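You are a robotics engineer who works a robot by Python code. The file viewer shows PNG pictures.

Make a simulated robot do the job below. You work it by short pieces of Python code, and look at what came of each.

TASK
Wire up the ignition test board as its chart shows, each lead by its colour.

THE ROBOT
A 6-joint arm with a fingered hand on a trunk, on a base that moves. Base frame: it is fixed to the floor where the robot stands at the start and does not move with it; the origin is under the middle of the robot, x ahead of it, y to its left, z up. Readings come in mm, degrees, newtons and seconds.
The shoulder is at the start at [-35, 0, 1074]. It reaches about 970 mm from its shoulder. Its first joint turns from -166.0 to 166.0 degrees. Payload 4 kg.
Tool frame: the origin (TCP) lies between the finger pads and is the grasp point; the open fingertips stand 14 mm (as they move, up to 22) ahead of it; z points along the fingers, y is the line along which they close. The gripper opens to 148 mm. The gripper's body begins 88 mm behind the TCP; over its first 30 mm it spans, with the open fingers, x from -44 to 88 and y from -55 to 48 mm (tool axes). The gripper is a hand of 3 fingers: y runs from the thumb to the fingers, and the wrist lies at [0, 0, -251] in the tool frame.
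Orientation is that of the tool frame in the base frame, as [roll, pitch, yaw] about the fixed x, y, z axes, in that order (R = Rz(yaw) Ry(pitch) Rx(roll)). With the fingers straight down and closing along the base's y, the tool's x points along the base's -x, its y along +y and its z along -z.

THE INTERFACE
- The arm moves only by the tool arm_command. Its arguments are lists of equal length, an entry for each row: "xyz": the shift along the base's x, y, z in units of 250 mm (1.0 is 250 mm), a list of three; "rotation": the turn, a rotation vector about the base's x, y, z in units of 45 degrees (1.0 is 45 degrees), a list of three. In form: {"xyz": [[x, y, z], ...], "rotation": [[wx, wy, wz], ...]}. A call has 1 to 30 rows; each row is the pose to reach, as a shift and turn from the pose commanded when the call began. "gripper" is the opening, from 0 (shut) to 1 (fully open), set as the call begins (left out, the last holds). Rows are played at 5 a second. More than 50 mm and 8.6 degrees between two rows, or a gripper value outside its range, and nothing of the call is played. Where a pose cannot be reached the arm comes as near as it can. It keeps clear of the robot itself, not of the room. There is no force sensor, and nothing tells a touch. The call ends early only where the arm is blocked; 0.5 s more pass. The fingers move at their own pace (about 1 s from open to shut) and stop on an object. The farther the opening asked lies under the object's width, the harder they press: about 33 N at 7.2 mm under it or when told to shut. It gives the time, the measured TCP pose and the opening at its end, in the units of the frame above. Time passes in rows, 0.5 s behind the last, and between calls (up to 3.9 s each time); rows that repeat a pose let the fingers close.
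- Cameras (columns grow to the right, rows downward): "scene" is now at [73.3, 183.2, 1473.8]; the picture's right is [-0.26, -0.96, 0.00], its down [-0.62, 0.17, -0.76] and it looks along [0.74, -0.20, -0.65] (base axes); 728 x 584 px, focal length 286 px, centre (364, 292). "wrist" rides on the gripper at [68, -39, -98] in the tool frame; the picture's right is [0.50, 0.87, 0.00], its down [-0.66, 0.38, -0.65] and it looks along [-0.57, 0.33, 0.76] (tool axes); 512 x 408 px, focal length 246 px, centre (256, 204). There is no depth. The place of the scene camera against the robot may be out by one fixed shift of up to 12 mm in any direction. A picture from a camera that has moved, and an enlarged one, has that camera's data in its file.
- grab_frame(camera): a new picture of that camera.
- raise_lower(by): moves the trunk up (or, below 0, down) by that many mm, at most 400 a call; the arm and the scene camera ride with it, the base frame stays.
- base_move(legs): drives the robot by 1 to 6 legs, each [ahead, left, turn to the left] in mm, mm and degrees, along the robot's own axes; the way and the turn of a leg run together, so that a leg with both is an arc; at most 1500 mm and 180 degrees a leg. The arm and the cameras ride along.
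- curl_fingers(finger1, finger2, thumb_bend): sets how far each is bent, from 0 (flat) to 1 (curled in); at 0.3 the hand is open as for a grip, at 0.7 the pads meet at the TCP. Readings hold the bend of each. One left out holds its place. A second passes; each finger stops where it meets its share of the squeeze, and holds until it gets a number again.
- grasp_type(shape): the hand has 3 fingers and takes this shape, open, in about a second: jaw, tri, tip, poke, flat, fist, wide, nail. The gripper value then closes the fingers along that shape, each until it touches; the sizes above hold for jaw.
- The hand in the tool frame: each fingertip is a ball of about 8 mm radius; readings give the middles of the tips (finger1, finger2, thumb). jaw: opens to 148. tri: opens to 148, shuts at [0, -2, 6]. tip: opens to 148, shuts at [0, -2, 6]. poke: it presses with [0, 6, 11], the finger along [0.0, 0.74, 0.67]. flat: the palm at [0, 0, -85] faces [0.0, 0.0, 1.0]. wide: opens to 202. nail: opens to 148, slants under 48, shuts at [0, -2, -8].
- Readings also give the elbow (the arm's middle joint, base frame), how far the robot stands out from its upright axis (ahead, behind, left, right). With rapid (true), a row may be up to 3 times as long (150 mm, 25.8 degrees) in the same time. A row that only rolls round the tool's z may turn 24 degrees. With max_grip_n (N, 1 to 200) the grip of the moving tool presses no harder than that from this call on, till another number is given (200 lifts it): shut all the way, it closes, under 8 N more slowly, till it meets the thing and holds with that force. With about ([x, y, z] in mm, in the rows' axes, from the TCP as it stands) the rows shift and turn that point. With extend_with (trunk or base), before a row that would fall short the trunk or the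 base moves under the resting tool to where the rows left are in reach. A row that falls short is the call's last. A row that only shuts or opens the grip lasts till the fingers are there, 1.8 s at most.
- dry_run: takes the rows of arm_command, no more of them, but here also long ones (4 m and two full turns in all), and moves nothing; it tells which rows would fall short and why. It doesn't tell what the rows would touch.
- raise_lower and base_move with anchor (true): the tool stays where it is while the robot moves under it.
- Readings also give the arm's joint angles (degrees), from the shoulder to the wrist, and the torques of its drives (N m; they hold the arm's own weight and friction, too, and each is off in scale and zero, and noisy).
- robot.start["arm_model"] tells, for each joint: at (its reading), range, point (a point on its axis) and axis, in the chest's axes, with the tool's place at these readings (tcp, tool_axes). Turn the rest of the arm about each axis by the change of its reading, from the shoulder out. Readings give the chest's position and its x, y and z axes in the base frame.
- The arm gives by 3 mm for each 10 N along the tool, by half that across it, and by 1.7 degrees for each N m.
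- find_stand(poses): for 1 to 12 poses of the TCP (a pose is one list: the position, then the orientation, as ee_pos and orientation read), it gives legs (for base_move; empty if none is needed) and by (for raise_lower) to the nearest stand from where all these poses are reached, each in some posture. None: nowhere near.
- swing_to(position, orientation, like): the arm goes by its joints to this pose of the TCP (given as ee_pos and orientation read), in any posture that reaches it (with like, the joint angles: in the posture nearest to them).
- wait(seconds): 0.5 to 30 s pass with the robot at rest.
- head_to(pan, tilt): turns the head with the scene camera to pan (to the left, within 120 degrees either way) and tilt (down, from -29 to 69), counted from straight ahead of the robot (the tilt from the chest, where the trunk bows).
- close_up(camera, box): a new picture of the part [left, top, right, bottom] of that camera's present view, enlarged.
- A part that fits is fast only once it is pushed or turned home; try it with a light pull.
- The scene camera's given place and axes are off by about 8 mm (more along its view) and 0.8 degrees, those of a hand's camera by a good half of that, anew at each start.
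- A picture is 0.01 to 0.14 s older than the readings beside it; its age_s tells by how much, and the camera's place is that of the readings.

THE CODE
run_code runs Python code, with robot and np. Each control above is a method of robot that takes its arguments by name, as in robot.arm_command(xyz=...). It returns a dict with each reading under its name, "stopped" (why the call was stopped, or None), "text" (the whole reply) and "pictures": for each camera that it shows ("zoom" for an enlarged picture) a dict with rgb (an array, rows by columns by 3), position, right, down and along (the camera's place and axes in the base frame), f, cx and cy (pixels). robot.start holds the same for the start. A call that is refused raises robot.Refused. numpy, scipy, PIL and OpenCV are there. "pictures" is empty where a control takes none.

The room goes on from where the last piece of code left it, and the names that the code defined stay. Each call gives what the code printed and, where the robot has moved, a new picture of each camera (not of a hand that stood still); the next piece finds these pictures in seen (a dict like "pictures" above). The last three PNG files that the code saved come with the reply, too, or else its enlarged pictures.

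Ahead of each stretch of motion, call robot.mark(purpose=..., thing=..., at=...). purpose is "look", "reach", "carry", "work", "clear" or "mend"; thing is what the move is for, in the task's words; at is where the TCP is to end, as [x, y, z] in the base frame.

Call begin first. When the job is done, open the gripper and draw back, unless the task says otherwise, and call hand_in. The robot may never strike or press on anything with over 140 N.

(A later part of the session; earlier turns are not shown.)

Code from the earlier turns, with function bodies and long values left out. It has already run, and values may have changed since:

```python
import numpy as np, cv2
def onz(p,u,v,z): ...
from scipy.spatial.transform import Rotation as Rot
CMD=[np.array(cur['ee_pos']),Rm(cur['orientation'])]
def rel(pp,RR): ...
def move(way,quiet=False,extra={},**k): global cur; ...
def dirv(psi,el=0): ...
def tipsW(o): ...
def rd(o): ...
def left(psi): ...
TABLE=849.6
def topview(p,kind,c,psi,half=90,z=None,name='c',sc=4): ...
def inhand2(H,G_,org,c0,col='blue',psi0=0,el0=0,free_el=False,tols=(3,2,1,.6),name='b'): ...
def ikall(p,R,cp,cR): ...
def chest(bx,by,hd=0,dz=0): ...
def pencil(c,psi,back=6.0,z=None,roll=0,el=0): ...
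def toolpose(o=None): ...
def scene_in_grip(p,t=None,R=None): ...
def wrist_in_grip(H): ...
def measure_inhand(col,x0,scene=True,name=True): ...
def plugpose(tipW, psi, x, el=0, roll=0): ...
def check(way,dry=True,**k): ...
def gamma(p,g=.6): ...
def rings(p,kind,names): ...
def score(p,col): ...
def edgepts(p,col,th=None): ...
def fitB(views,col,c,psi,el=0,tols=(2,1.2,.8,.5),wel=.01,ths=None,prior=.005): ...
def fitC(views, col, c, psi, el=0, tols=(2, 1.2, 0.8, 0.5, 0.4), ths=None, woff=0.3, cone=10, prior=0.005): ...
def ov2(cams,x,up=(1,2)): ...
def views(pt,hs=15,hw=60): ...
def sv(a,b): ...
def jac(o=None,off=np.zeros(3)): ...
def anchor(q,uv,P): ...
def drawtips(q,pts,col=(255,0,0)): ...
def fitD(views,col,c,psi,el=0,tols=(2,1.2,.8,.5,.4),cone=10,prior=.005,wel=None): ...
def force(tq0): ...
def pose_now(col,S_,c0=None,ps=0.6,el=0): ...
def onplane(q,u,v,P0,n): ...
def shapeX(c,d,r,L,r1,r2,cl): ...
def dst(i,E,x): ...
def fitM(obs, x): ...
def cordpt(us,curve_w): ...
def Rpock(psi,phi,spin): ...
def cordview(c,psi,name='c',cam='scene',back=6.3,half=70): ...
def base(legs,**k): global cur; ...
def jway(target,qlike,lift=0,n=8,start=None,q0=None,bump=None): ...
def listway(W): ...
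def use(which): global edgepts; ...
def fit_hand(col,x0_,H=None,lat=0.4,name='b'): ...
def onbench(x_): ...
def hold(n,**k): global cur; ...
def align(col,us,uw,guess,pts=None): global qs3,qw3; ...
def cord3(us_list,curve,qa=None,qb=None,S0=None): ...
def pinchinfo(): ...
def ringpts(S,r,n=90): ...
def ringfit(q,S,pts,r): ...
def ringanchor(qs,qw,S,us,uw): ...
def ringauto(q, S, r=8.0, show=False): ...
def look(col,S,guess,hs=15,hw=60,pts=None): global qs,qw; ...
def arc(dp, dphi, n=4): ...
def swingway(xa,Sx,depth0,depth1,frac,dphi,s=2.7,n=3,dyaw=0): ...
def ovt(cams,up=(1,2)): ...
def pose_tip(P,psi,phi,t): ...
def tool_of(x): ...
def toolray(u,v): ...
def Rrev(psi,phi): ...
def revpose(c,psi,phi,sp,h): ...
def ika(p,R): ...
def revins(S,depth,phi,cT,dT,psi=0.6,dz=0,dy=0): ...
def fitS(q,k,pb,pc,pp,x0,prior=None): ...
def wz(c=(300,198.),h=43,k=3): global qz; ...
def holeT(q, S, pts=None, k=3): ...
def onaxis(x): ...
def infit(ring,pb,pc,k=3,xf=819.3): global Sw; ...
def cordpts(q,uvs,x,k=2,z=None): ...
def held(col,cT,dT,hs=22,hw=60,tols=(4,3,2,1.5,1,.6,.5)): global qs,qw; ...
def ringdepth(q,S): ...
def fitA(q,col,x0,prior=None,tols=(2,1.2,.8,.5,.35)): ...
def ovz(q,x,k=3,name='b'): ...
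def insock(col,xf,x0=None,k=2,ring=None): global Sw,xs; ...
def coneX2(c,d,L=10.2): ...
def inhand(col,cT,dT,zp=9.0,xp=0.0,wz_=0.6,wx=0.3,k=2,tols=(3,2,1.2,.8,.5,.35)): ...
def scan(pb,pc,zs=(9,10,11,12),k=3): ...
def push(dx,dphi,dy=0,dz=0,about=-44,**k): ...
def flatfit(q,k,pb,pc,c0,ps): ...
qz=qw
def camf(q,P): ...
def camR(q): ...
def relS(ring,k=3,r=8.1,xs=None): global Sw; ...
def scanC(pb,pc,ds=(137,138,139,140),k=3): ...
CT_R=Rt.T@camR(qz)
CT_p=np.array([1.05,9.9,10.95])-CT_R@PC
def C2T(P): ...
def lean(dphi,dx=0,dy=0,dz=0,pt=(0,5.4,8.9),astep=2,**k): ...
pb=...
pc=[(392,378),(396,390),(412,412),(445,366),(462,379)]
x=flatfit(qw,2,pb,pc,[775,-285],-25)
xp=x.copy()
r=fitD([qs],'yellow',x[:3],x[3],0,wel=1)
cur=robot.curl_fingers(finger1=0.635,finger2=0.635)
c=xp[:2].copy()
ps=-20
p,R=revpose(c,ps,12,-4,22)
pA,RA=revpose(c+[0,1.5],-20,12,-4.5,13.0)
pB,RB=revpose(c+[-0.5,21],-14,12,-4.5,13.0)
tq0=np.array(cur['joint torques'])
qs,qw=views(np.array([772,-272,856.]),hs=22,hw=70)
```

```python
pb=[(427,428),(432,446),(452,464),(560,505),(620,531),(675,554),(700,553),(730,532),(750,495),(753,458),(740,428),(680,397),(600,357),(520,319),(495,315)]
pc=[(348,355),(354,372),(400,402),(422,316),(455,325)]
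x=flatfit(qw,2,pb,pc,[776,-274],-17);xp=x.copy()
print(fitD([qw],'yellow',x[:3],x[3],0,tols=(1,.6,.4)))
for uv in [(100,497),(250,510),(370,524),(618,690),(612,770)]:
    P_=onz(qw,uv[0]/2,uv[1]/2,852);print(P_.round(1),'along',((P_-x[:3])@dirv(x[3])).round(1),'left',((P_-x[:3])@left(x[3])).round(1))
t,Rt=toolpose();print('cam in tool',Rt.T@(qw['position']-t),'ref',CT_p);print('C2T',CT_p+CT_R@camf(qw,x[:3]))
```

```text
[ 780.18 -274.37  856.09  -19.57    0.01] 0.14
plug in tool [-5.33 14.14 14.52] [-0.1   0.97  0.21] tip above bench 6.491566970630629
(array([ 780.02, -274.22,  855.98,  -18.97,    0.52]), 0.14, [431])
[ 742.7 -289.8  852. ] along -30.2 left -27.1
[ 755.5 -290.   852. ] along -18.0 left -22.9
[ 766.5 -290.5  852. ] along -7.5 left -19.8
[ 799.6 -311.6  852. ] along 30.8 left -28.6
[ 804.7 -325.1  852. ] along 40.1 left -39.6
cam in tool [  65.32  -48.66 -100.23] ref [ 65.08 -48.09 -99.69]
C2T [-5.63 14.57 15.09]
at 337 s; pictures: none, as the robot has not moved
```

```python
cur=robot.curl_fingers(finger1=0.648,finger2=0.648);rd(cur)
c=xp[:2]+5.3*left(-19.5)[:2]
p,R=revpose(c,-18,12,-3.2,10.9)
err=np.array([0.4,0,0.4])
robot.mark(purpose='reach',thing='yellow plug',at=p.round(0).tolist())
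o=move([(CMD[0]+3*left(-19.5),CMD[1]),(p-err+[0,0,1.8],R),(p-err,R)],step=2.2,astep=2.5)
print('F',force(tq0));print(tipsW(cur)-[0,0,TABLE])
qs,qw=views(np.array([775,-269,856.]),hs=22,hw=60); sv(qs,qw)
```

```text
338.0 [0.64, 0.64, 0.43] [[16.1, 9.0, 5.2], [-16.6, 9.6, 6.7], [-0.3, -31.2, -8.3]]
t 339.6 pos [770.9, -266.6, 864.7] err [ 0.74 -0.93  0.33] aerr [-0.22 -0.03  0.  ] 
 q [21.2, 38.3, 0.0, 82.1, 6.1, 38.7, -6.7] tips [[16.1, 9.0, 5.2], [-16.4, 8.7, 6.0], [-0.3, -31.2, -8.3]] [0.64, 0.64, 0.43] base [200.5, -43.6, 0.4] chest [135.6, -42.1, 1079.1]
F [0.2 0.1 0.2]
[[ 785.28 -254.35   11.85]
 [ 775.11 -285.23   11.11]
 [ 740.14 -256.92   16.68]]
at 340 s; pictures: scene, wrist, a.png, b.png
```

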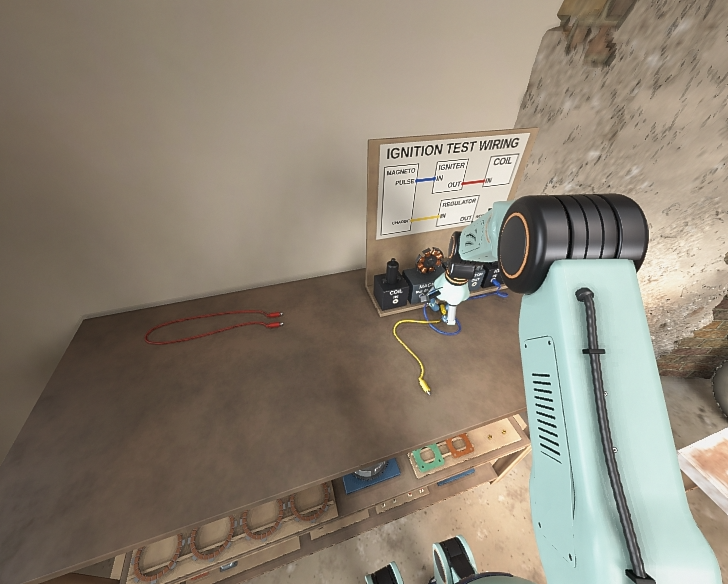

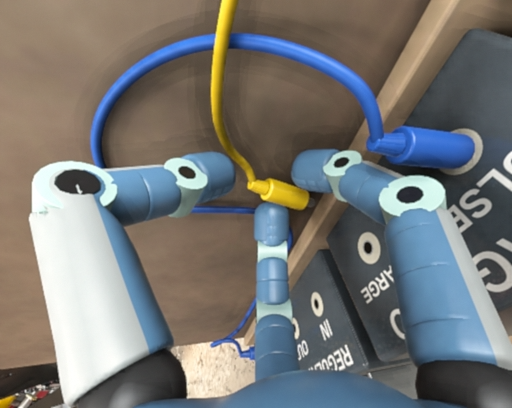

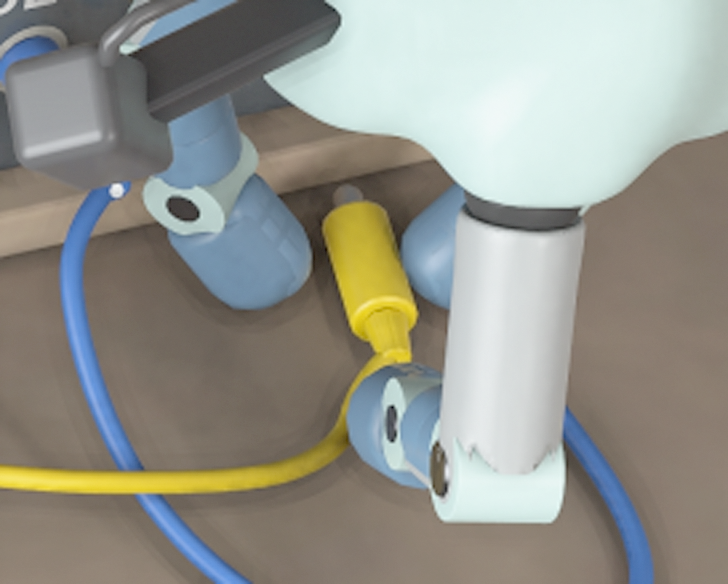

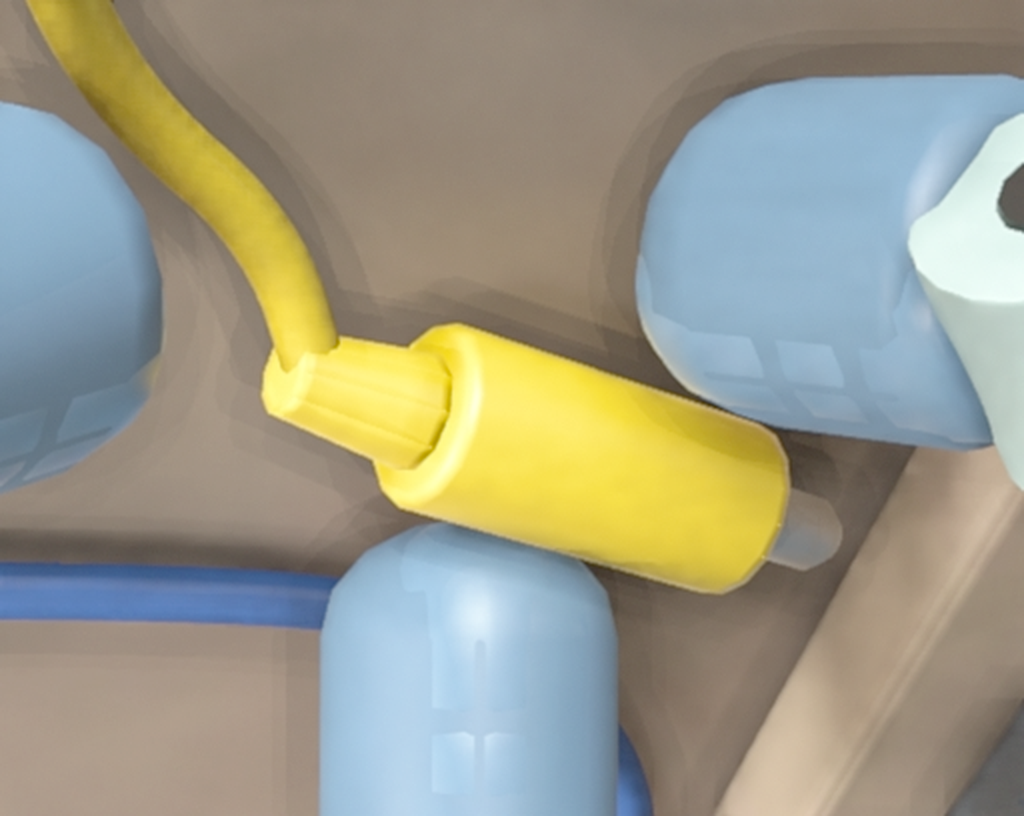

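```python
pb=[(375,470),(383,495),(403,510),(560,554),(640,574),(705,592),(735,587),(765,558),(785,515),(789,468),(775,432),(700,399),(600,369),(500,338),(462,325),(440,327)]
pc=[(263,385),(266,410),(320,434),(365,456),(345,337),(400,347)]
x=flatfit(qw,2,pb,pc,[781,-270],-12);xp=x.copy()
r=fitD([qw],'yellow',x[:3],x[3],0,tols=(1,.6,.4));print(r)
t,Rt=toolpose();print('cam in tool',Rt.T@(qw['position']-t),'ref',CT_p);print('C2T',CT_p+CT_R@camf(qw,x[:3]),CT_p+CT_R@camf(qw,r[0][:3]))
for uv in [(100,592),(300,600)]:
    P_=onz(qw,uv[0]/2,uv[1]/2,852);print(P_.round(1),'along',((P_-x[:3])@dirv(x[3])).round(1),'left',((P_-x[:3])@left(x[3])).round(1))
```

```text
[ 781.46 -273.39  856.13  -16.02    0.08] 0.19
plug in tool [-3.17 10.07 10.93] [0.03 0.98 0.21] tip above bench 6.563230771617555
(array([ 780.69, -272.41,  857.09,  -16.79,   -0.36]), 0.11, [580])
cam in tool [  64.22  -48.34 -100.18] ref [ 65.08 -48.09 -99.69]
C2T [-2.49 10.54 11.2 ] [-1.8   9.72 10.04]
[ 751.7 -291.8  852. ] along -23.5 left -25.9
[ 766.4 -292.1  852. ] along -9.3 left -22.2
at 340 s; pictures: none, as the robot has not moved
```

```python
p=CMD[0]-2.0*left(-17)+0.6*dirv(-17)+[0,0,-0.9]
o=move([(p,Rrev(-17,12))],step=1.5);print('F',force(tq0));print(tipsW(cur)-[0,0,TABLE])
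cur=robot.curl_fingers(finger1=0.682,finger2=0.682);rd(cur)
print(cur['ee_pos'],'F',force(tq0));print(tipsW(cur)-[0,0,TABLE])
qs,qw=views(np.array([775,-271,856.]),hs=22,hw=60); sv(qs,qw)
```

```text
t 340.4 pos [769.2, -268.7, 864.0] err [-0.95 -0.94  0.53] aerr [-0.19  0.06 -0.2 ] 
 q [21.5, 38.4, 0.0, 82.1, 6.6, 38.6, -8.1] tips [[16.1, 9.0, 5.2], [-16.4, 8.7, 6.0], [-0.3, -31.2, -8.3]] [0.64, 0.64, 0.43] base [200.5, -43.6, 0.4] chest [135.6, -42.1, 1079.1]
F [-0.5 -0.1  0.5]
[[ 783.4  -256.25   11.13]
 [ 773.67 -287.27   10.4 ]
 [ 738.31 -259.45   16.03]]
341.7 [0.67, 0.68, 0.43] [[12.4, 5.3, 7.2], [-10.8, 4.1, 7.1], [-0.3, -31.2, -8.3]]
[770.1, -268.9, 864.9] F [-0.4 -0.1 -4.5]
[[ 780.19 -259.07    9.37]
 [ 772.15 -280.86    9.26]
 [ 739.22 -259.59   16.76]]
at 342 s; pictures: scene, wrist, a.png, b.png
```

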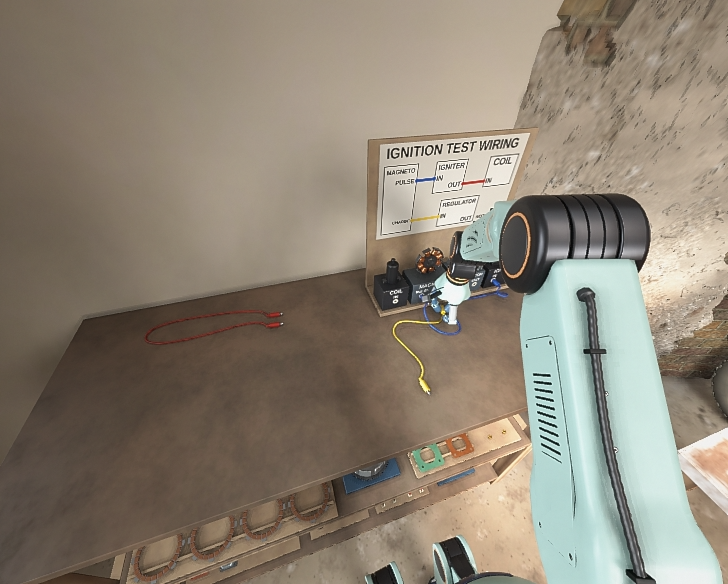

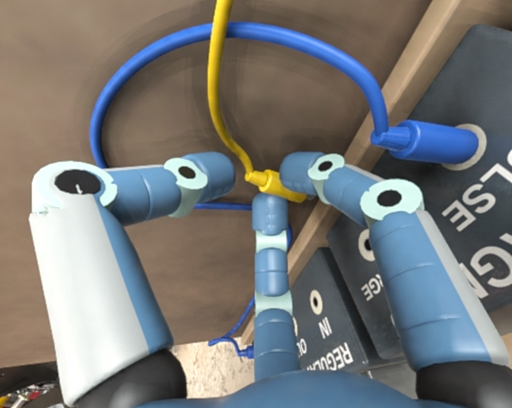

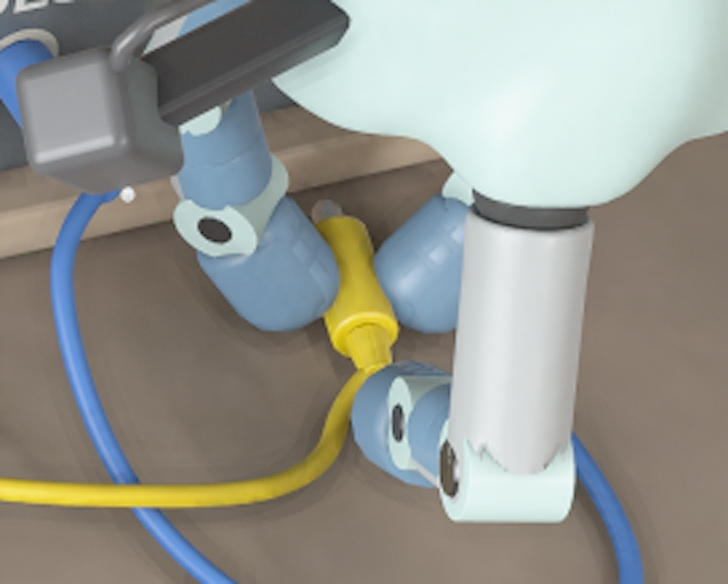

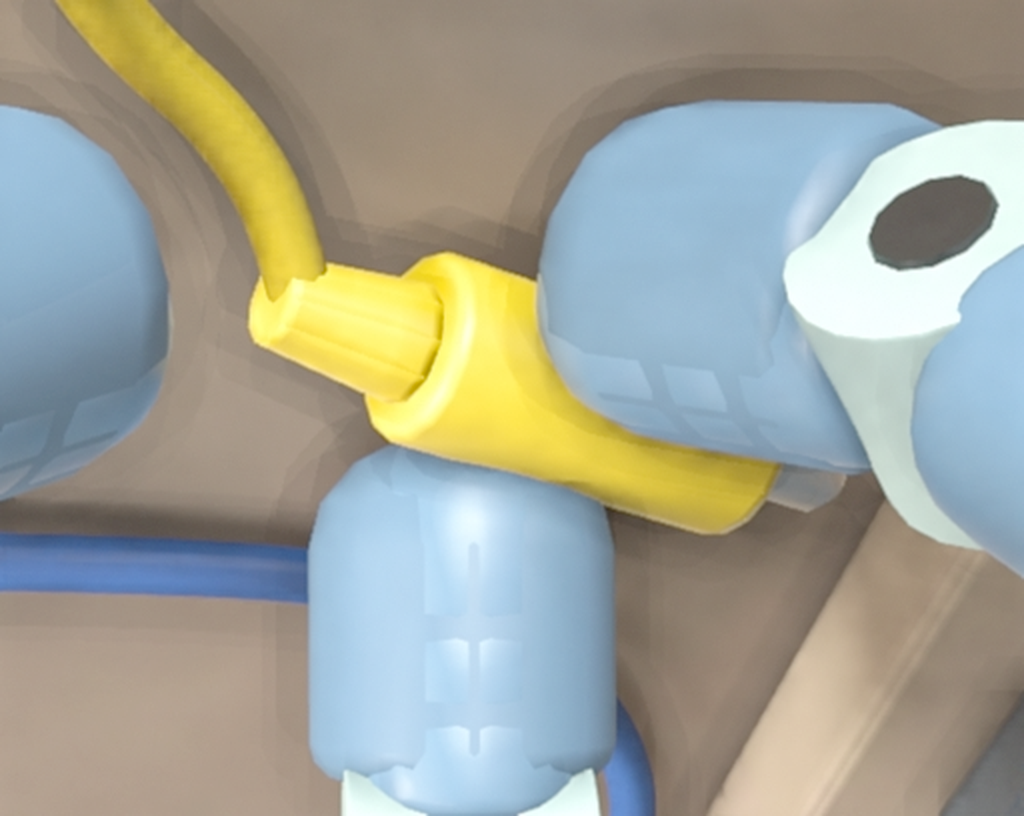

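```python
pb=[(367,402),(374,428),(395,443),(480,468),(560,488),(640,514),(705,533),(730,530),(760,506),(778,470),(535,280),(465,258),(445,253),(418,262)]
pc=[(249,315),(253,340),(310,369),(355,390),(332,264),(390,275)]
x=flatfit(qw,2,pb,pc,[779,-271],-14)
print('C2T',CT_p+CT_R@camf(qw,x[:3]),'cam',camf(qw,x[:3]));PC=camf(qw,x[:3]);DC=camR(qw).T@dirv(x[3],x[4])
p0=CMD[0].copy();R=CMD[1].copy()
robot.mark(purpose='carry',thing='yellow plug',at=[770,-269,892])
hs=(1.5,3,5,8,13,20,27)
x_,r_=rel(np.array([p0+[0,0,h] for h in hs]),Rot.from_matrix([R]*len(hs)))
cur=robot.arm_command(xyz=x_,rotation=r_);CMD[0]=p0+[0,0,27];rd(cur)
print(cur['ee_pos'],'F',force(tq0));print(tipsW(cur)-[0,0,TABLE])
wz((282,190),60,3)
```

```text
[ 779.24 -269.73  856.11  -15.78    0.05] 0.16
plug in tool [ 1.94  6.9  10.5 ] [0.03 0.98 0.21] tip above bench 6.526422284912655
C2T [ 1.64  6.74 11.43] cam [ 15.58  -9.67 138.  ]
343.5 [0.67, 0.67, 0.43] [[11.3, 7.7, 6.1], [-11.6, 8.0, 6.0], [-0.3, -31.2, -8.3]]
[770.7, -267.0, 891.1] F [-0.1 -0.1  0.1]
[[ 782.42 -258.81   37.06]
 [ 775.95 -280.77   37.34]
 [ 739.8  -257.8    43.19]]
at 344 s; pictures: scene, wrist, b.png
```

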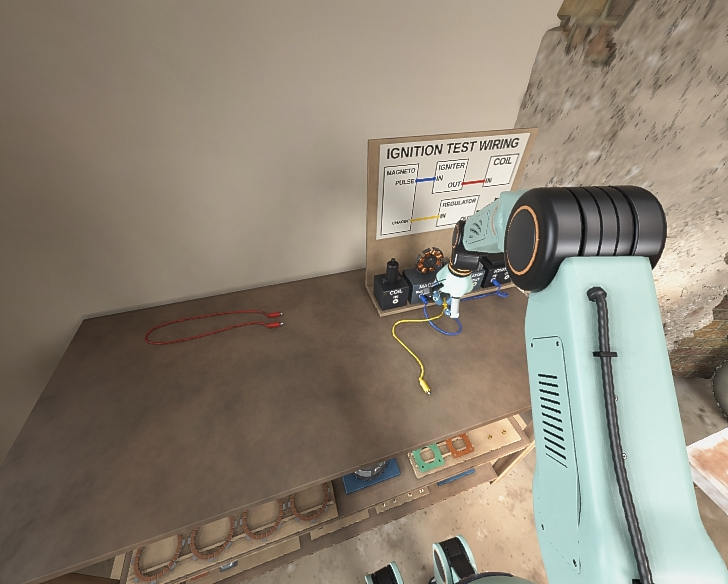

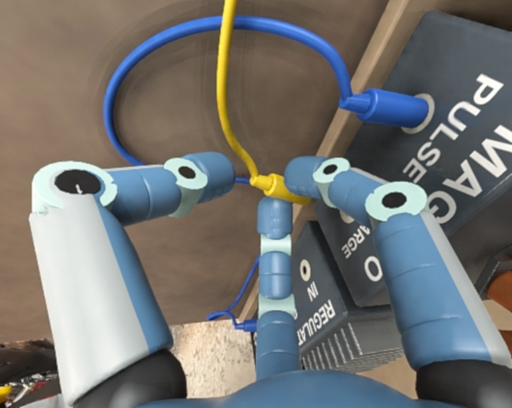

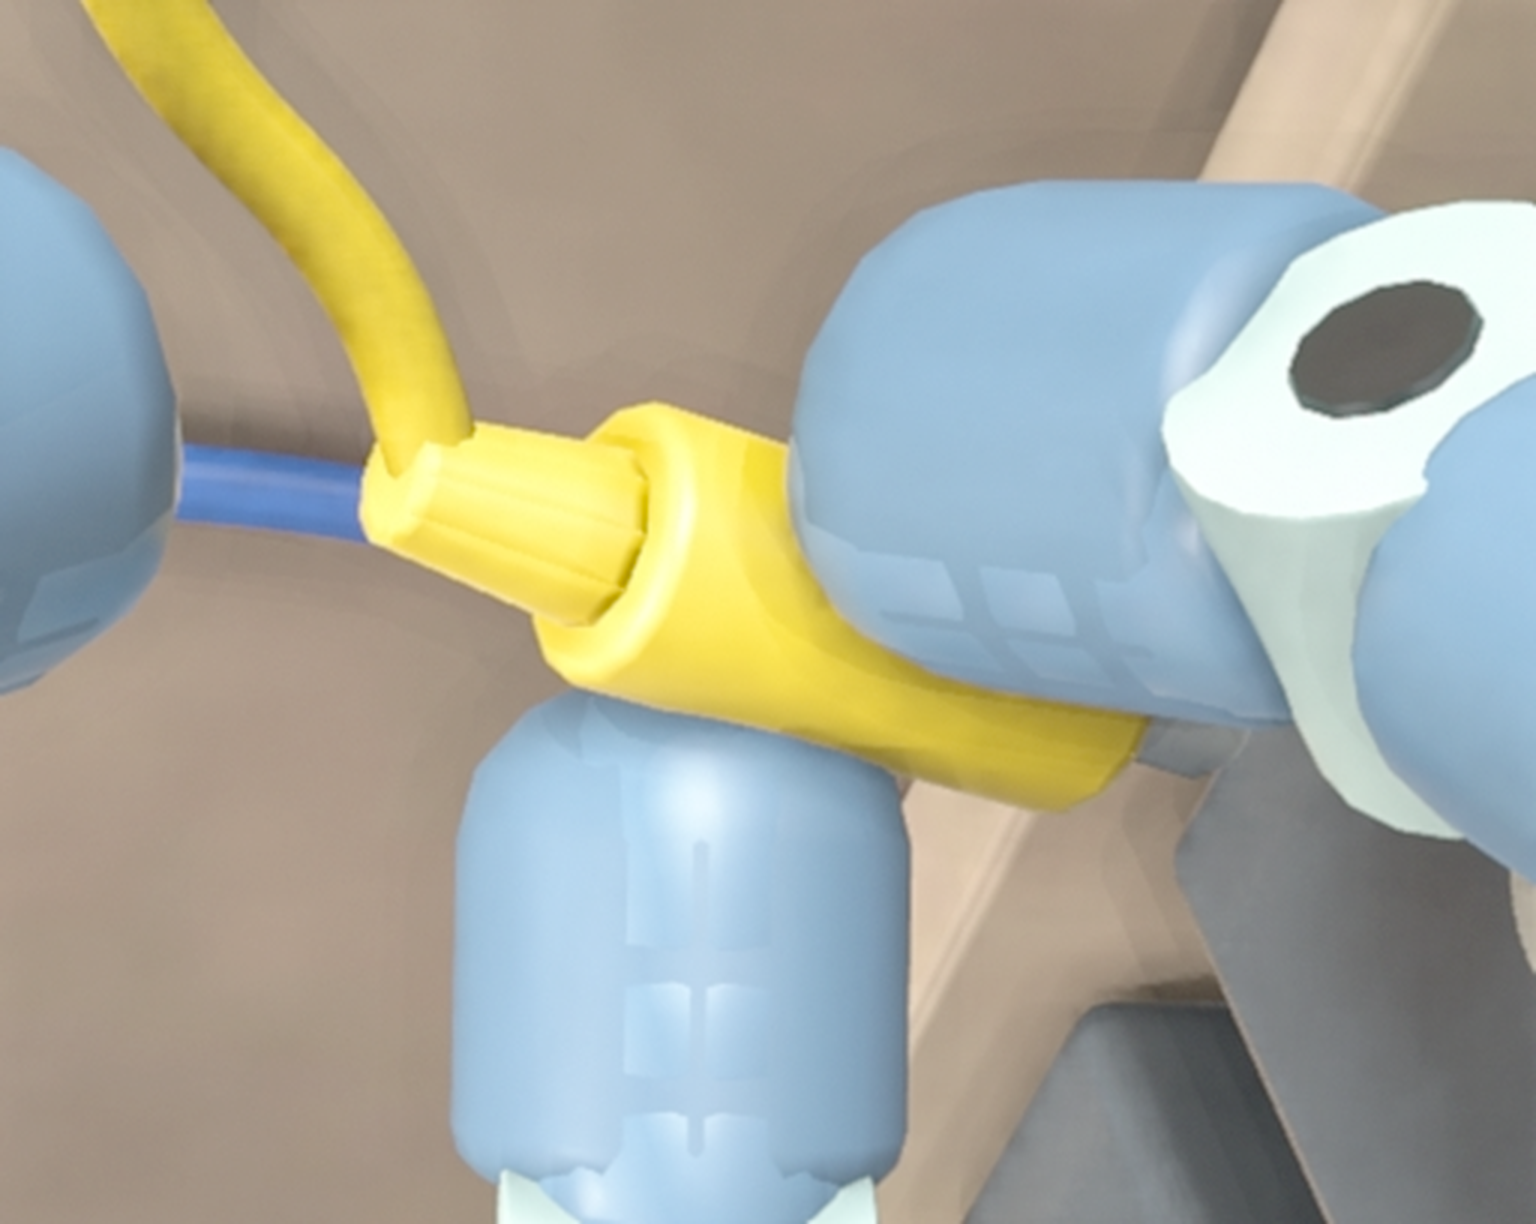

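```python
pb=[(536,625),(548,662),(575,685),(660,709),(780,733),(900,772),(1000,802),(1045,812),(1075,806),(1115,775),(1140,735),(785,446),(690,413),(655,403),(615,415)]
pc=[(362,495),(368,538),(450,574),(520,606),(480,423),(570,438)]
t,Rt=toolpose();x0=np.r_[qz['position']+camR(qz)@PC,-16,0]
res=scanC(pb,pc,ds=(137,138,139))
cur=robot.curl_fingers(thumb_bend=0.585);rd(cur)
wz((282,190),60,3)
```

```text
None [-15.25  -0.47] 0.086 cam [ 18.2   -7.7  137.94] tool [ 1.72  9.75 10.12] cone end [  0.95 -12.88   5.07] tip-S [-15.22  -0.02  -8.25]
137 [-15.86  -1.46] 0.089 cam [ 18.11  -7.66 137.02] tool [2.16 9.38 9.39] cone end [  1.64 -13.17   3.95] tip-S [-15.65   0.33  -7.99]
138 [-15.21  -0.41] 0.084 cam [ 18.21  -7.7  138.  ] tool [ 1.69  9.77 10.16] cone end [  0.91 -12.87   5.14] tip-S [-15.19  -0.04  -8.26]
139 [-14.53   0.68] 0.09 cam [ 18.31  -7.75 138.98] tool [ 1.22 10.16 10.93] cone end [  0.17 -12.56   6.35] tip-S [-14.75  -0.4   -8.51]
344.8 [0.69, 0.68, 0.58] [[8.9, 5.9, 5.3], [-9.5, 5.0, 6.6], [0.2, -28.2, 4.9]]
at 345 s; pictures: scene, wrist, b.png
```

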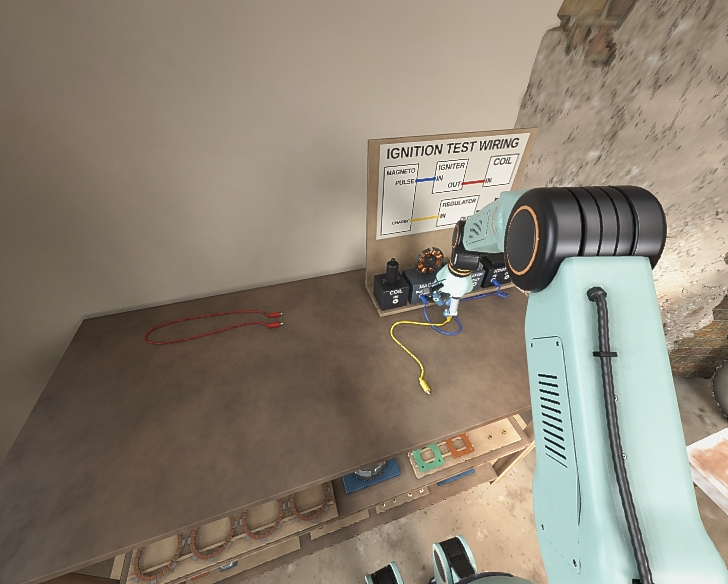

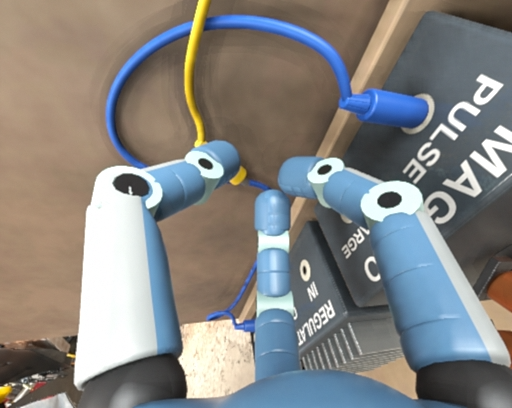

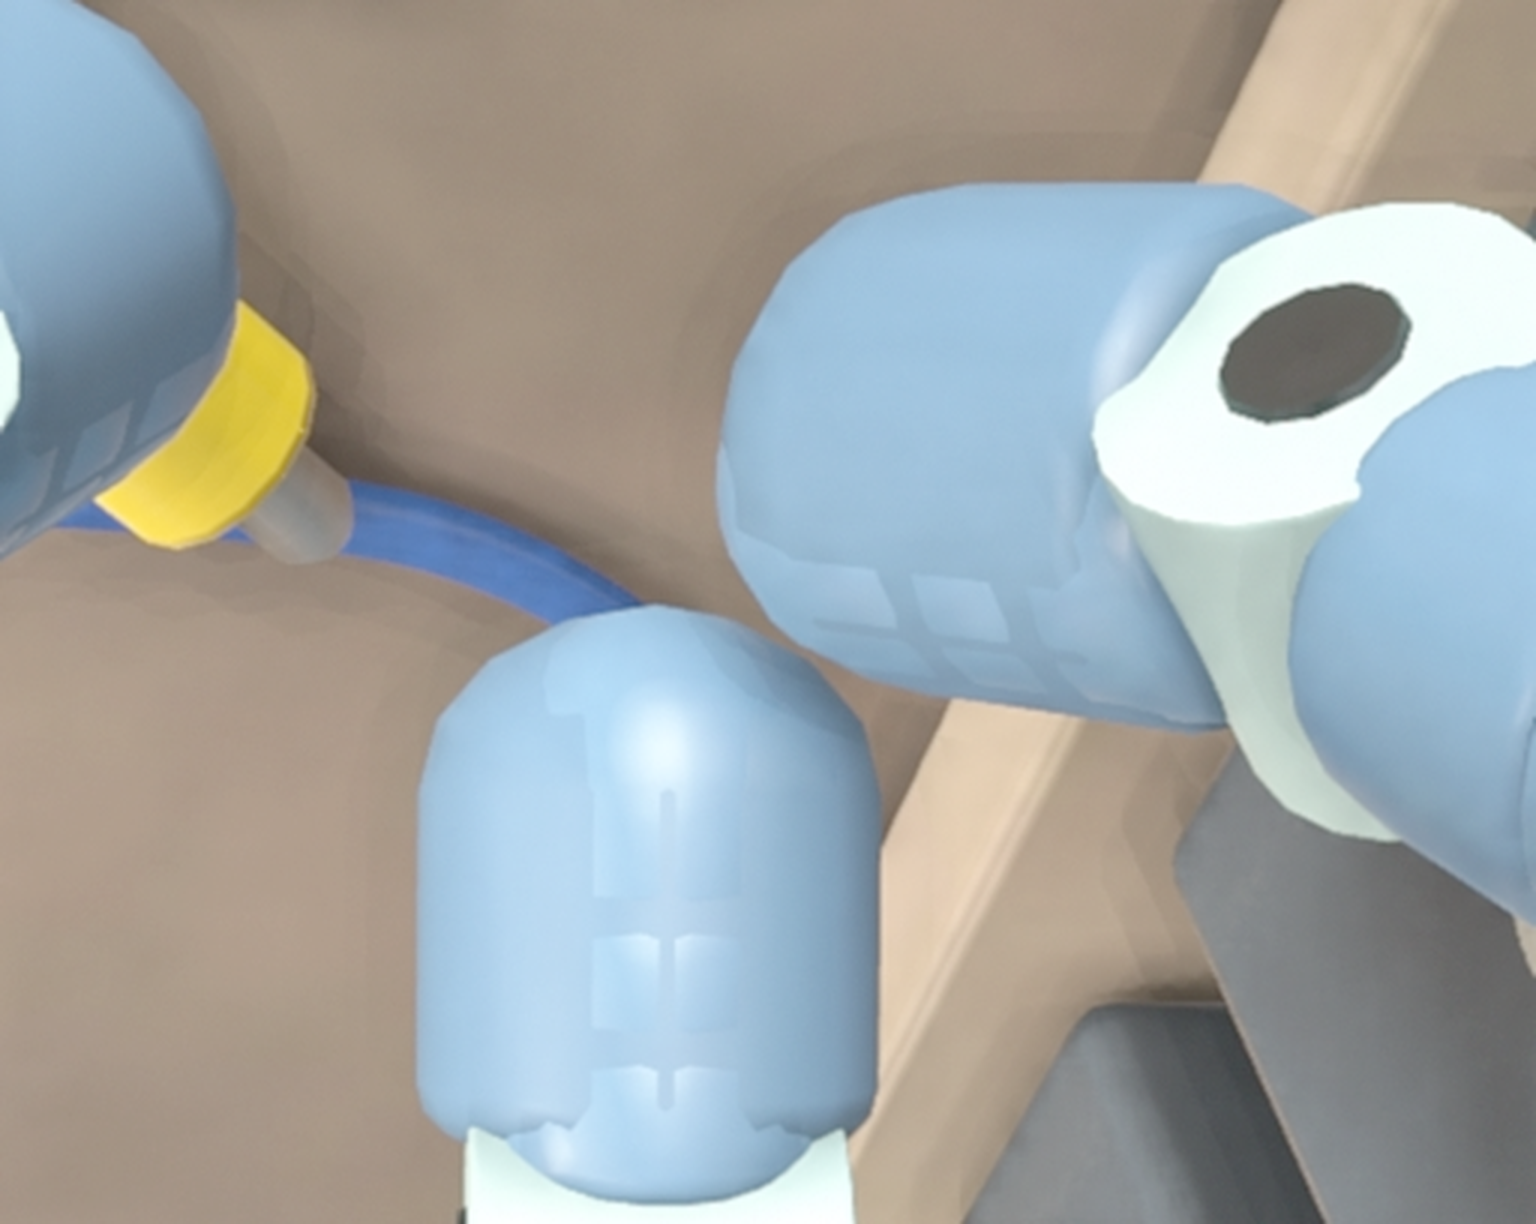

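```python
qs,qw=views(np.array([755,-278,856.]),hs=26,hw=80); sv(qs,qw)
```

```text
at 345 s; pictures: a.png, b.png
```

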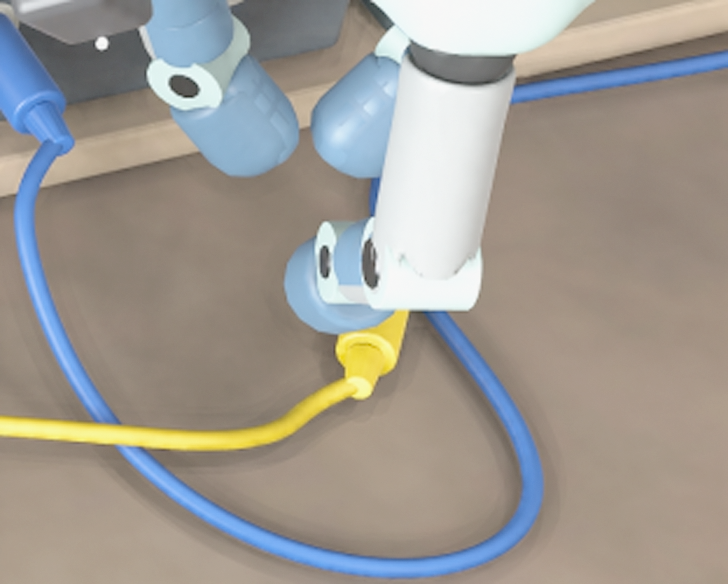

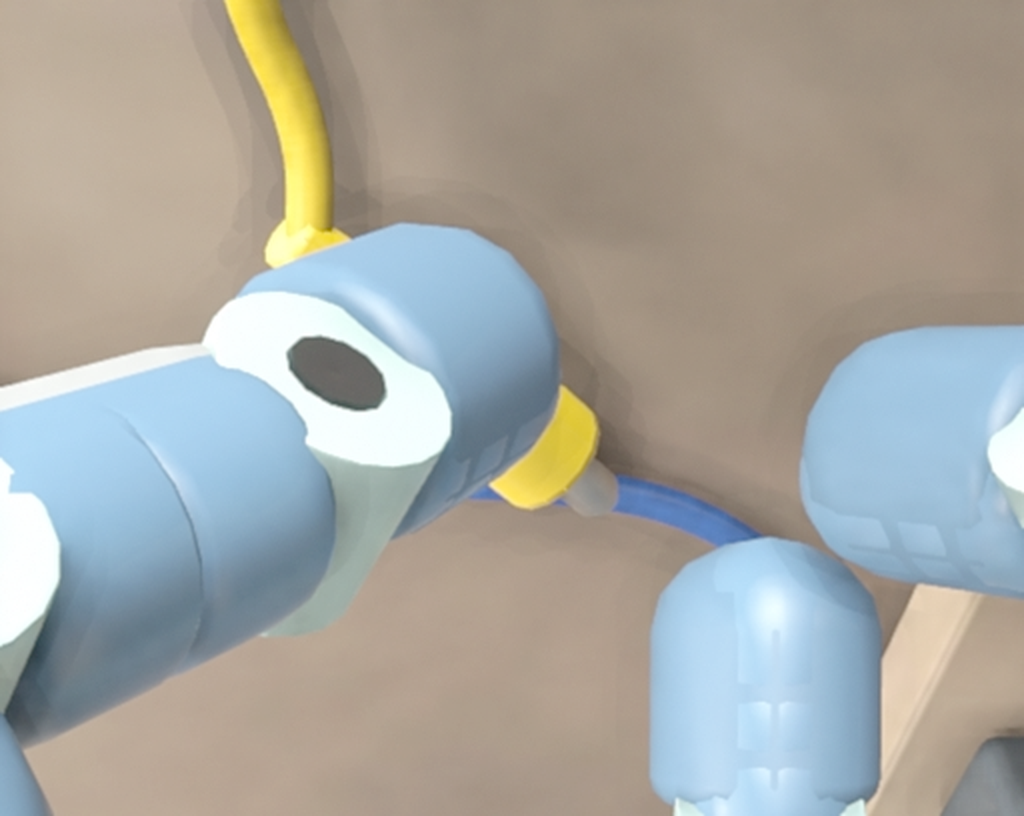

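```python
a=onz(qw,296/2,246/2,856);b=onz(qw,596/2,492/2,856);print(a,b,np.linalg.norm(a-b));ps=np.degrees(np.arctan2(*(b-a)[[1,0]]));c=a+23.2*dirv(ps);print(c,ps)
robot.mark(purpose='mend',thing='yellow plug',at=[float(c[0]),float(c[1]),880.])
p,R=revpose(c,-30,12,-4,34)
o=move([(p,R)],step=3.5,astep=3,extra={'gripper':46/148});rd(cur)
qs,qw=views(np.r_[c[:2],856.],hs=22,hw=70); sv(qs,qw)
```

```text
[ 732.95 -262.25  856.  ] [ 765.76 -288.03  856.  ] 41.72309837879039
[ 751.19 -276.59  856.  ] -38.15808333476249
t 347.2 pos [739.5, -270.5, 889.1] err [-0.63 -0.3   1.23] aerr [0.1  0.17 0.2 ] 
 q [21.9, 32.8, 0.0, 88.4, 2.8, 38.2, 6.9] tips [[26.7, 15.1, -8.3], [-27.2, 16.1, -7.6], [0.4, -30.9, -7.8]] [0.61, 0.61, 0.5] base [200.5, -43.6, 0.4] chest [135.5, -42.1, 1079.1]
347.2 [0.61, 0.61, 0.5] [[26.7, 15.1, -8.3], [-27.2, 16.1, -7.6], [0.4, -30.9, -7.8]]
at 347 s; pictures: scene, wrist, a.png, b.png
```

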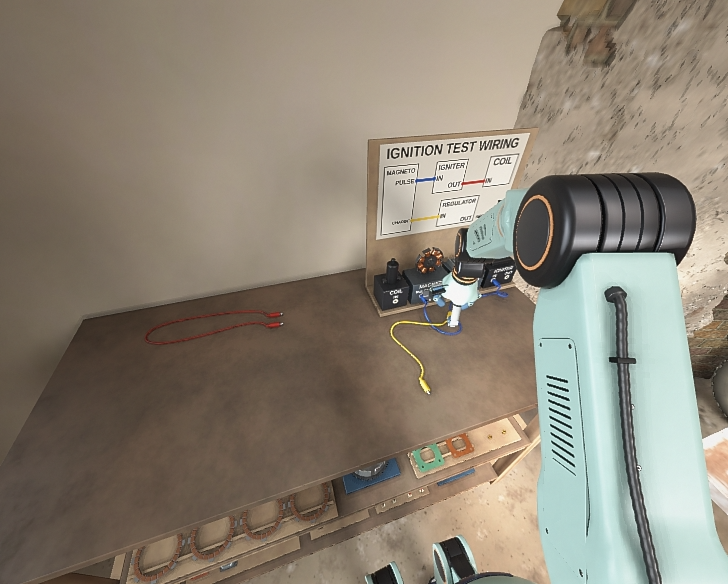

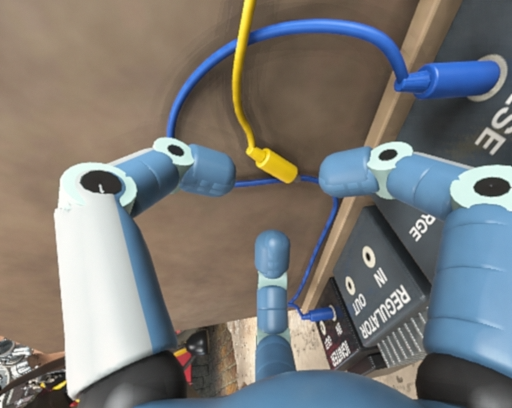

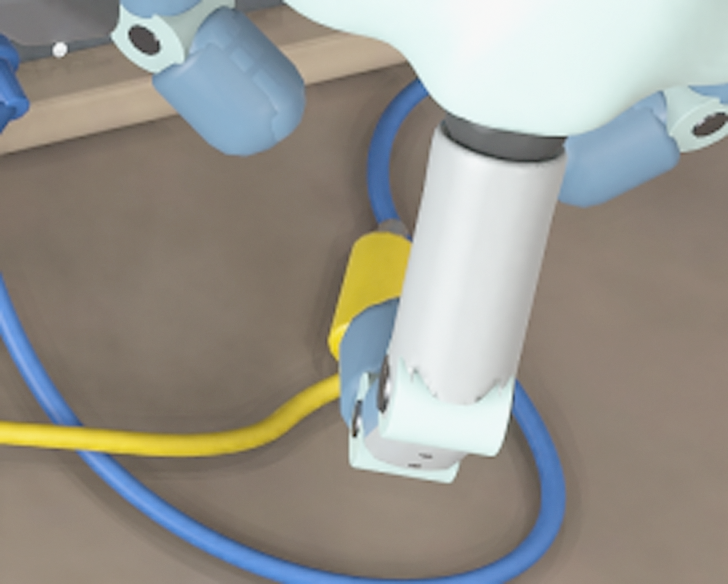

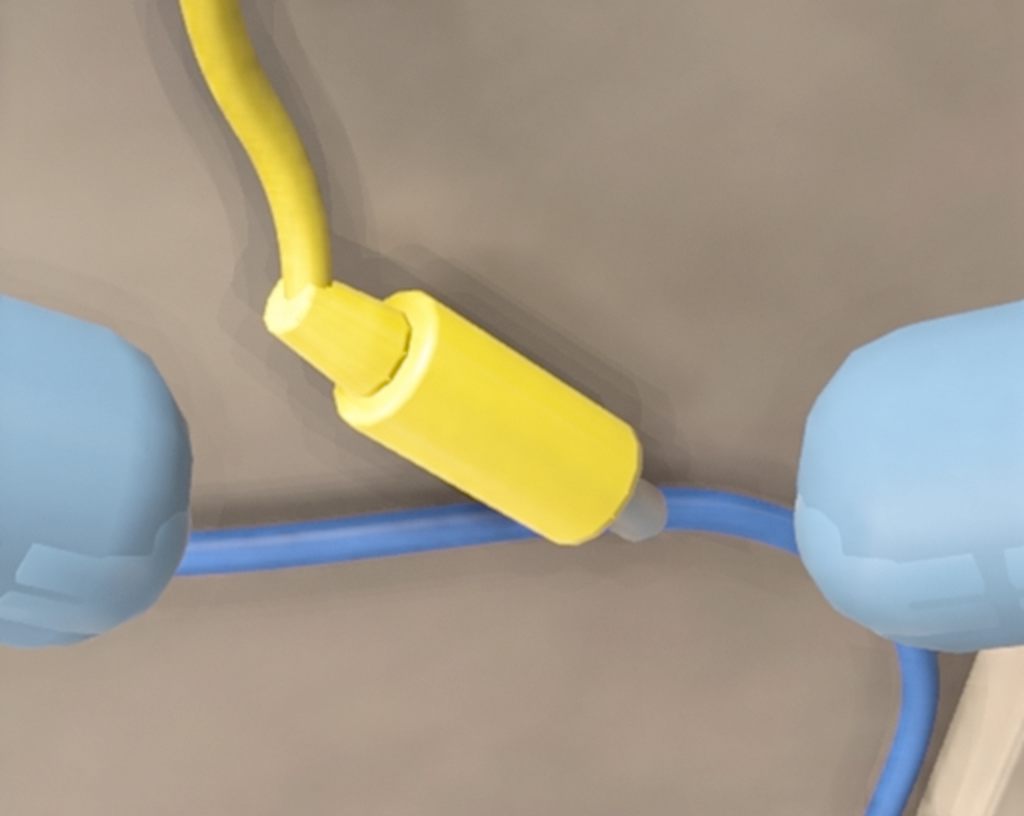

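```python
pb=[(334,392),(338,413),(355,428),(430,472),(500,511),(552,541),(575,543),(605,527),(630,495),(641,462),(632,432),(570,391),(490,339),(428,296),(405,291)]
pc=[(266,305),(268,330),(305,362),(335,281),(375,297)]
x=flatfit(qw,2,pb,pc,c,-38);xp=x.copy()
print(fitD([qw],'yellow',x[:3],x[3],0,tols=(1,.6,.4)))
def cordrel(uvs,x,k=2,q=None):
    for uv in uvs:
        P_=onz(q or qw,uv[0]/k,uv[1]/k,852);print(P_.round(1),'along',((P_-x[:3])@dirv(x[3])).round(1),'left',((P_-x[:3])@left(x[3])).round(1))
cordrel([(200,553),(300,544),(400,532),(480,522),(700,508),(780,527)],x)
```

```text
[ 749.27 -277.96  856.1   -38.84    0.13] 0.18
plug in tool [-1.62  5.18 34.8 ] [-0.16  0.97  0.2 ] tip above bench 6.549888301579813
(array([ 748.22, -274.9 ,  859.68,  -40.  ,   -2.73]), 0.09, [388])
[ 723.8 -293.4  852. ] along -10.2 left -28.0
[ 733.2 -293.5  852. ] along -2.7 left -22.2
[ 742.8 -293.3  852. ] along 4.6 left -16.0
[ 750.6 -293.1  852. ] along 10.5 left -11.0
[ 772.6 -294.1  852. ] along 28.3 left 2.0
[ 781.5 -297.8  852. ] along 37.5 left 4.8
at 347 s; pictures: none, as the robot has not moved
```

```python
robot.mark(purpose='reach',thing='yellow plug',at=[741.,-272.,865.])
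cur=robot.curl_fingers(finger1=0.647,finger2=0.647);rd(cur)
c=xp[:2].copy()
p,R=revpose(c,-37,12,-4,18)
o=move([(p-[0,0,0.5],R)],step=4.5,astep=3);rd(cur)
tq0=np.array(cur['joint torques']);print(tipsW(cur)-[0,0,TABLE])
qs,qw=views(np.r_[c[:2],856.],hs=22,hw=60); sv(qs,qw)
```

```text
348.4 [0.68, 0.68, 0.5] [[15.8, 8.6, -1.9], [-15.9, 8.6, -2.9], [0.4, -30.9, -7.8]]
t 349.8 pos [738.6, -270.1, 871.9] err [-0.47  0.17  0.53] aerr [-0.06 -0.08  0.  ] 
 q [21.1, 34.2, 0.0, 89.0, 0.1, 36.0, 16.7] tips [[16.7, 8.7, 5.2], [-16.8, 9.5, 5.9], [0.4, -30.9, -7.8]] [0.64, 0.64, 0.42] base [200.5, -43.6, 0.4] chest [135.7, -42.1, 1079.1]
349.8 [0.64, 0.64, 0.42] [[16.7, 8.7, 5.2], [-16.8, 9.5, 5.9], [0.4, -30.9, -7.8]]
[[ 756.31 -262.54   19.04]
 [ 736.9  -289.85   18.52]
 [ 713.41 -250.61   23.45]]
at 350 s; pictures: scene, wrist, a.png, b.png
```

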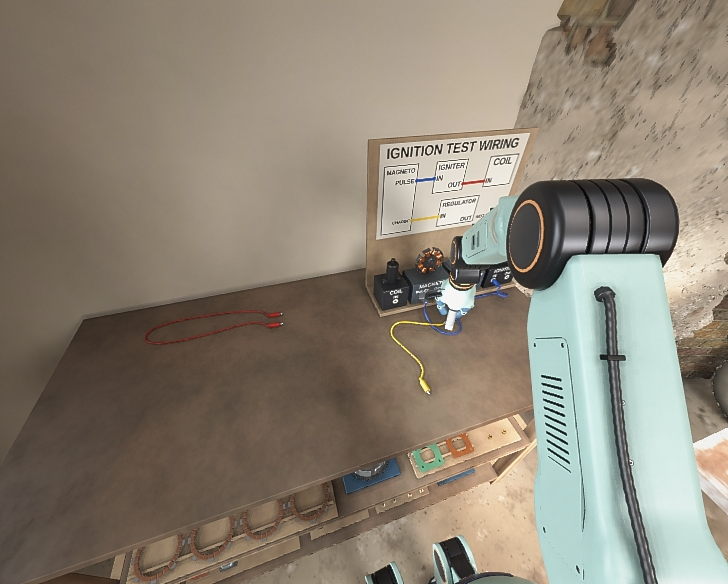

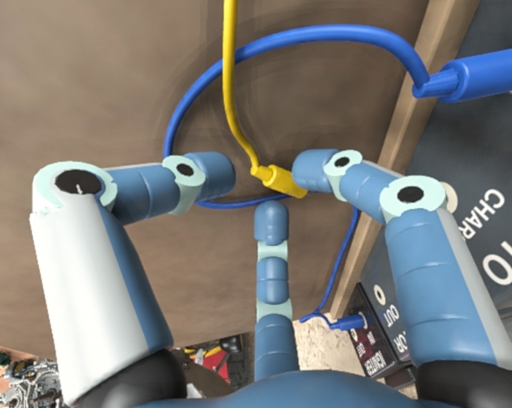

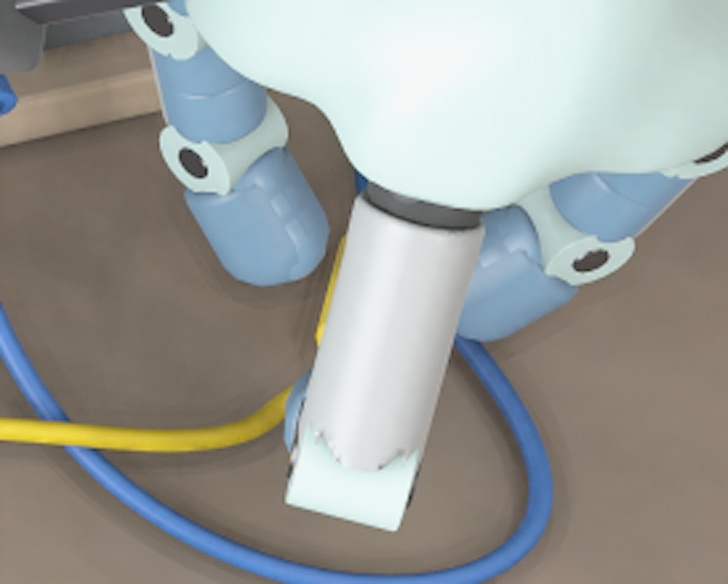

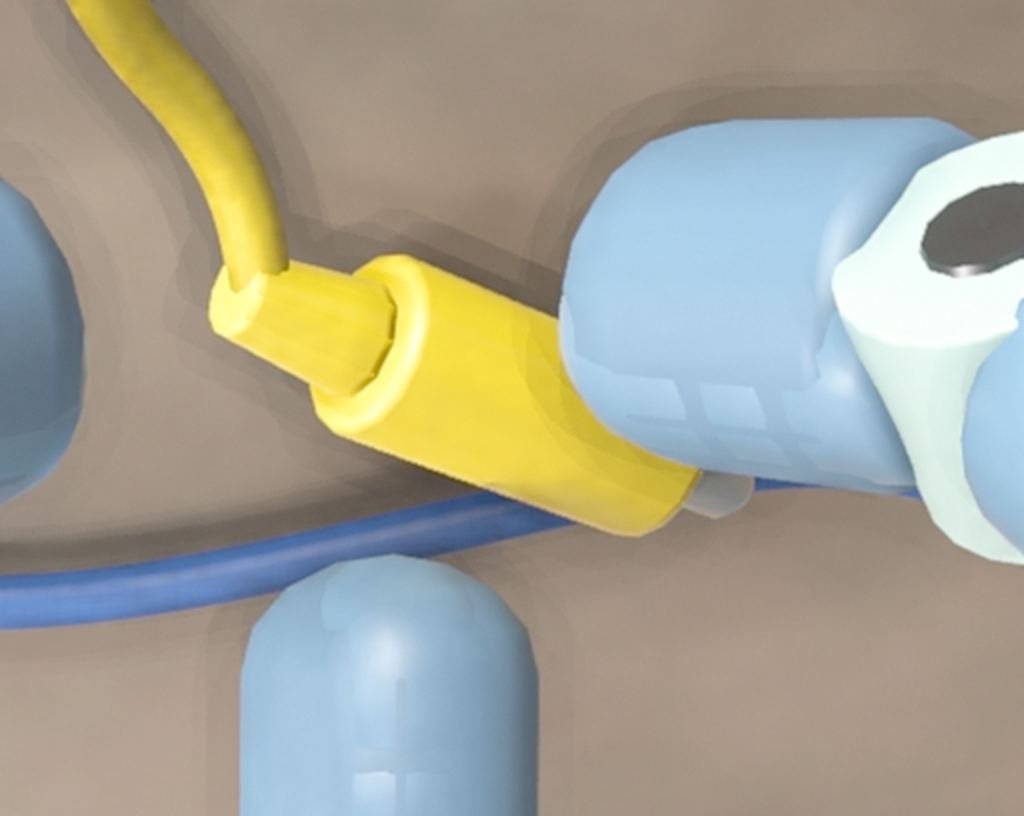

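```python
pb=[(312,392),(318,418),(336,434),(420,464),(500,494),(570,519),(620,535),(645,533),(675,512),(695,478),(550,315),(480,285),(415,257),(390,255),(365,266)]
pc=[(210,300),(213,328),(260,357),(300,379),(295,260),(345,273)]
x=flatfit(qw,2,pb,pc,c,-38);xp=x.copy()
cordrel([(100,598),(200,577),(300,556),(450,523)],x)
T=CT_p+CT_R@camf(qw,x[:3]);print('C2T',T)
t,Rt=toolpose();print('cam in tool',Rt.T@(qw['position']-t))
for f in tipsW(cur)[:2]: print('tip along',(f-x[:3])@dirv(x[3]),'left',(f-x[:3])@left(x[3]))
```

```text
[ 749.18 -277.15  856.13  -38.84   -0.05] 0.2
plug in tool [ 0.73  9.11 18.08] [-0.03  0.98  0.21] tip above bench 6.511675880897428
[ 718.3 -292.9  852. ] along -14.2 left -31.6
[ 726.  -292.8  852. ] along -8.3 left -26.7
[ 733.7 -292.7  852. ] along -2.3 left -21.8
[ 745.4 -292.5  852. ] along 6.6 left -14.3
C2T [ 0.66  9.8  19.1 ]
cam in tool [  64.99  -49.22 -100.59]
tip along -3.6092734691631363 left 15.858927107865556
tip along -1.607964563920238 left -17.594140443159727
at 350 s; pictures: none, as the robot has not moved
```

```python
p=CMD[0]+2.3*left(-38)-1.3*dirv(-38)+[0,0,-8.0]
o=move([(CMD[0]+2.0*left(-38)-1.1*dirv(-38)+[0,0,-4],Rrev(-38,12)),(p,Rrev(-38,12))],step=2.5);print('F',force(tq0));print(tipsW(cur)-[0,0,TABLE])
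qs,qw=views(np.r_[c[:2],856.],hs=22,hw=60); sv(qs,qw)
```

```text
t 351.2 pos [740.3, -268.1, 864.0] err [ 0.84 -0.44  0.63] aerr [-0.04 -0.22  0.2 ] 
 q [20.7, 34.8, 0.0, 89.3, -0.4, 35.2, 18.3] tips [[17.1, 9.3, 5.0], [-17.4, 9.0, 5.5], [0.4, -30.9, -7.8]] [0.64, 0.64, 0.43] base [200.5, -43.6, 0.4] chest [135.6, -42.2, 1079.1]
F [ 0.5  0.7 -1.2]
[[ 758.8  -260.8    11.51]
 [ 737.51 -287.95   10.9 ]
 [ 715.38 -248.26   15.49]]
at 351 s; pictures: scene, wrist, a.png, b.png
```

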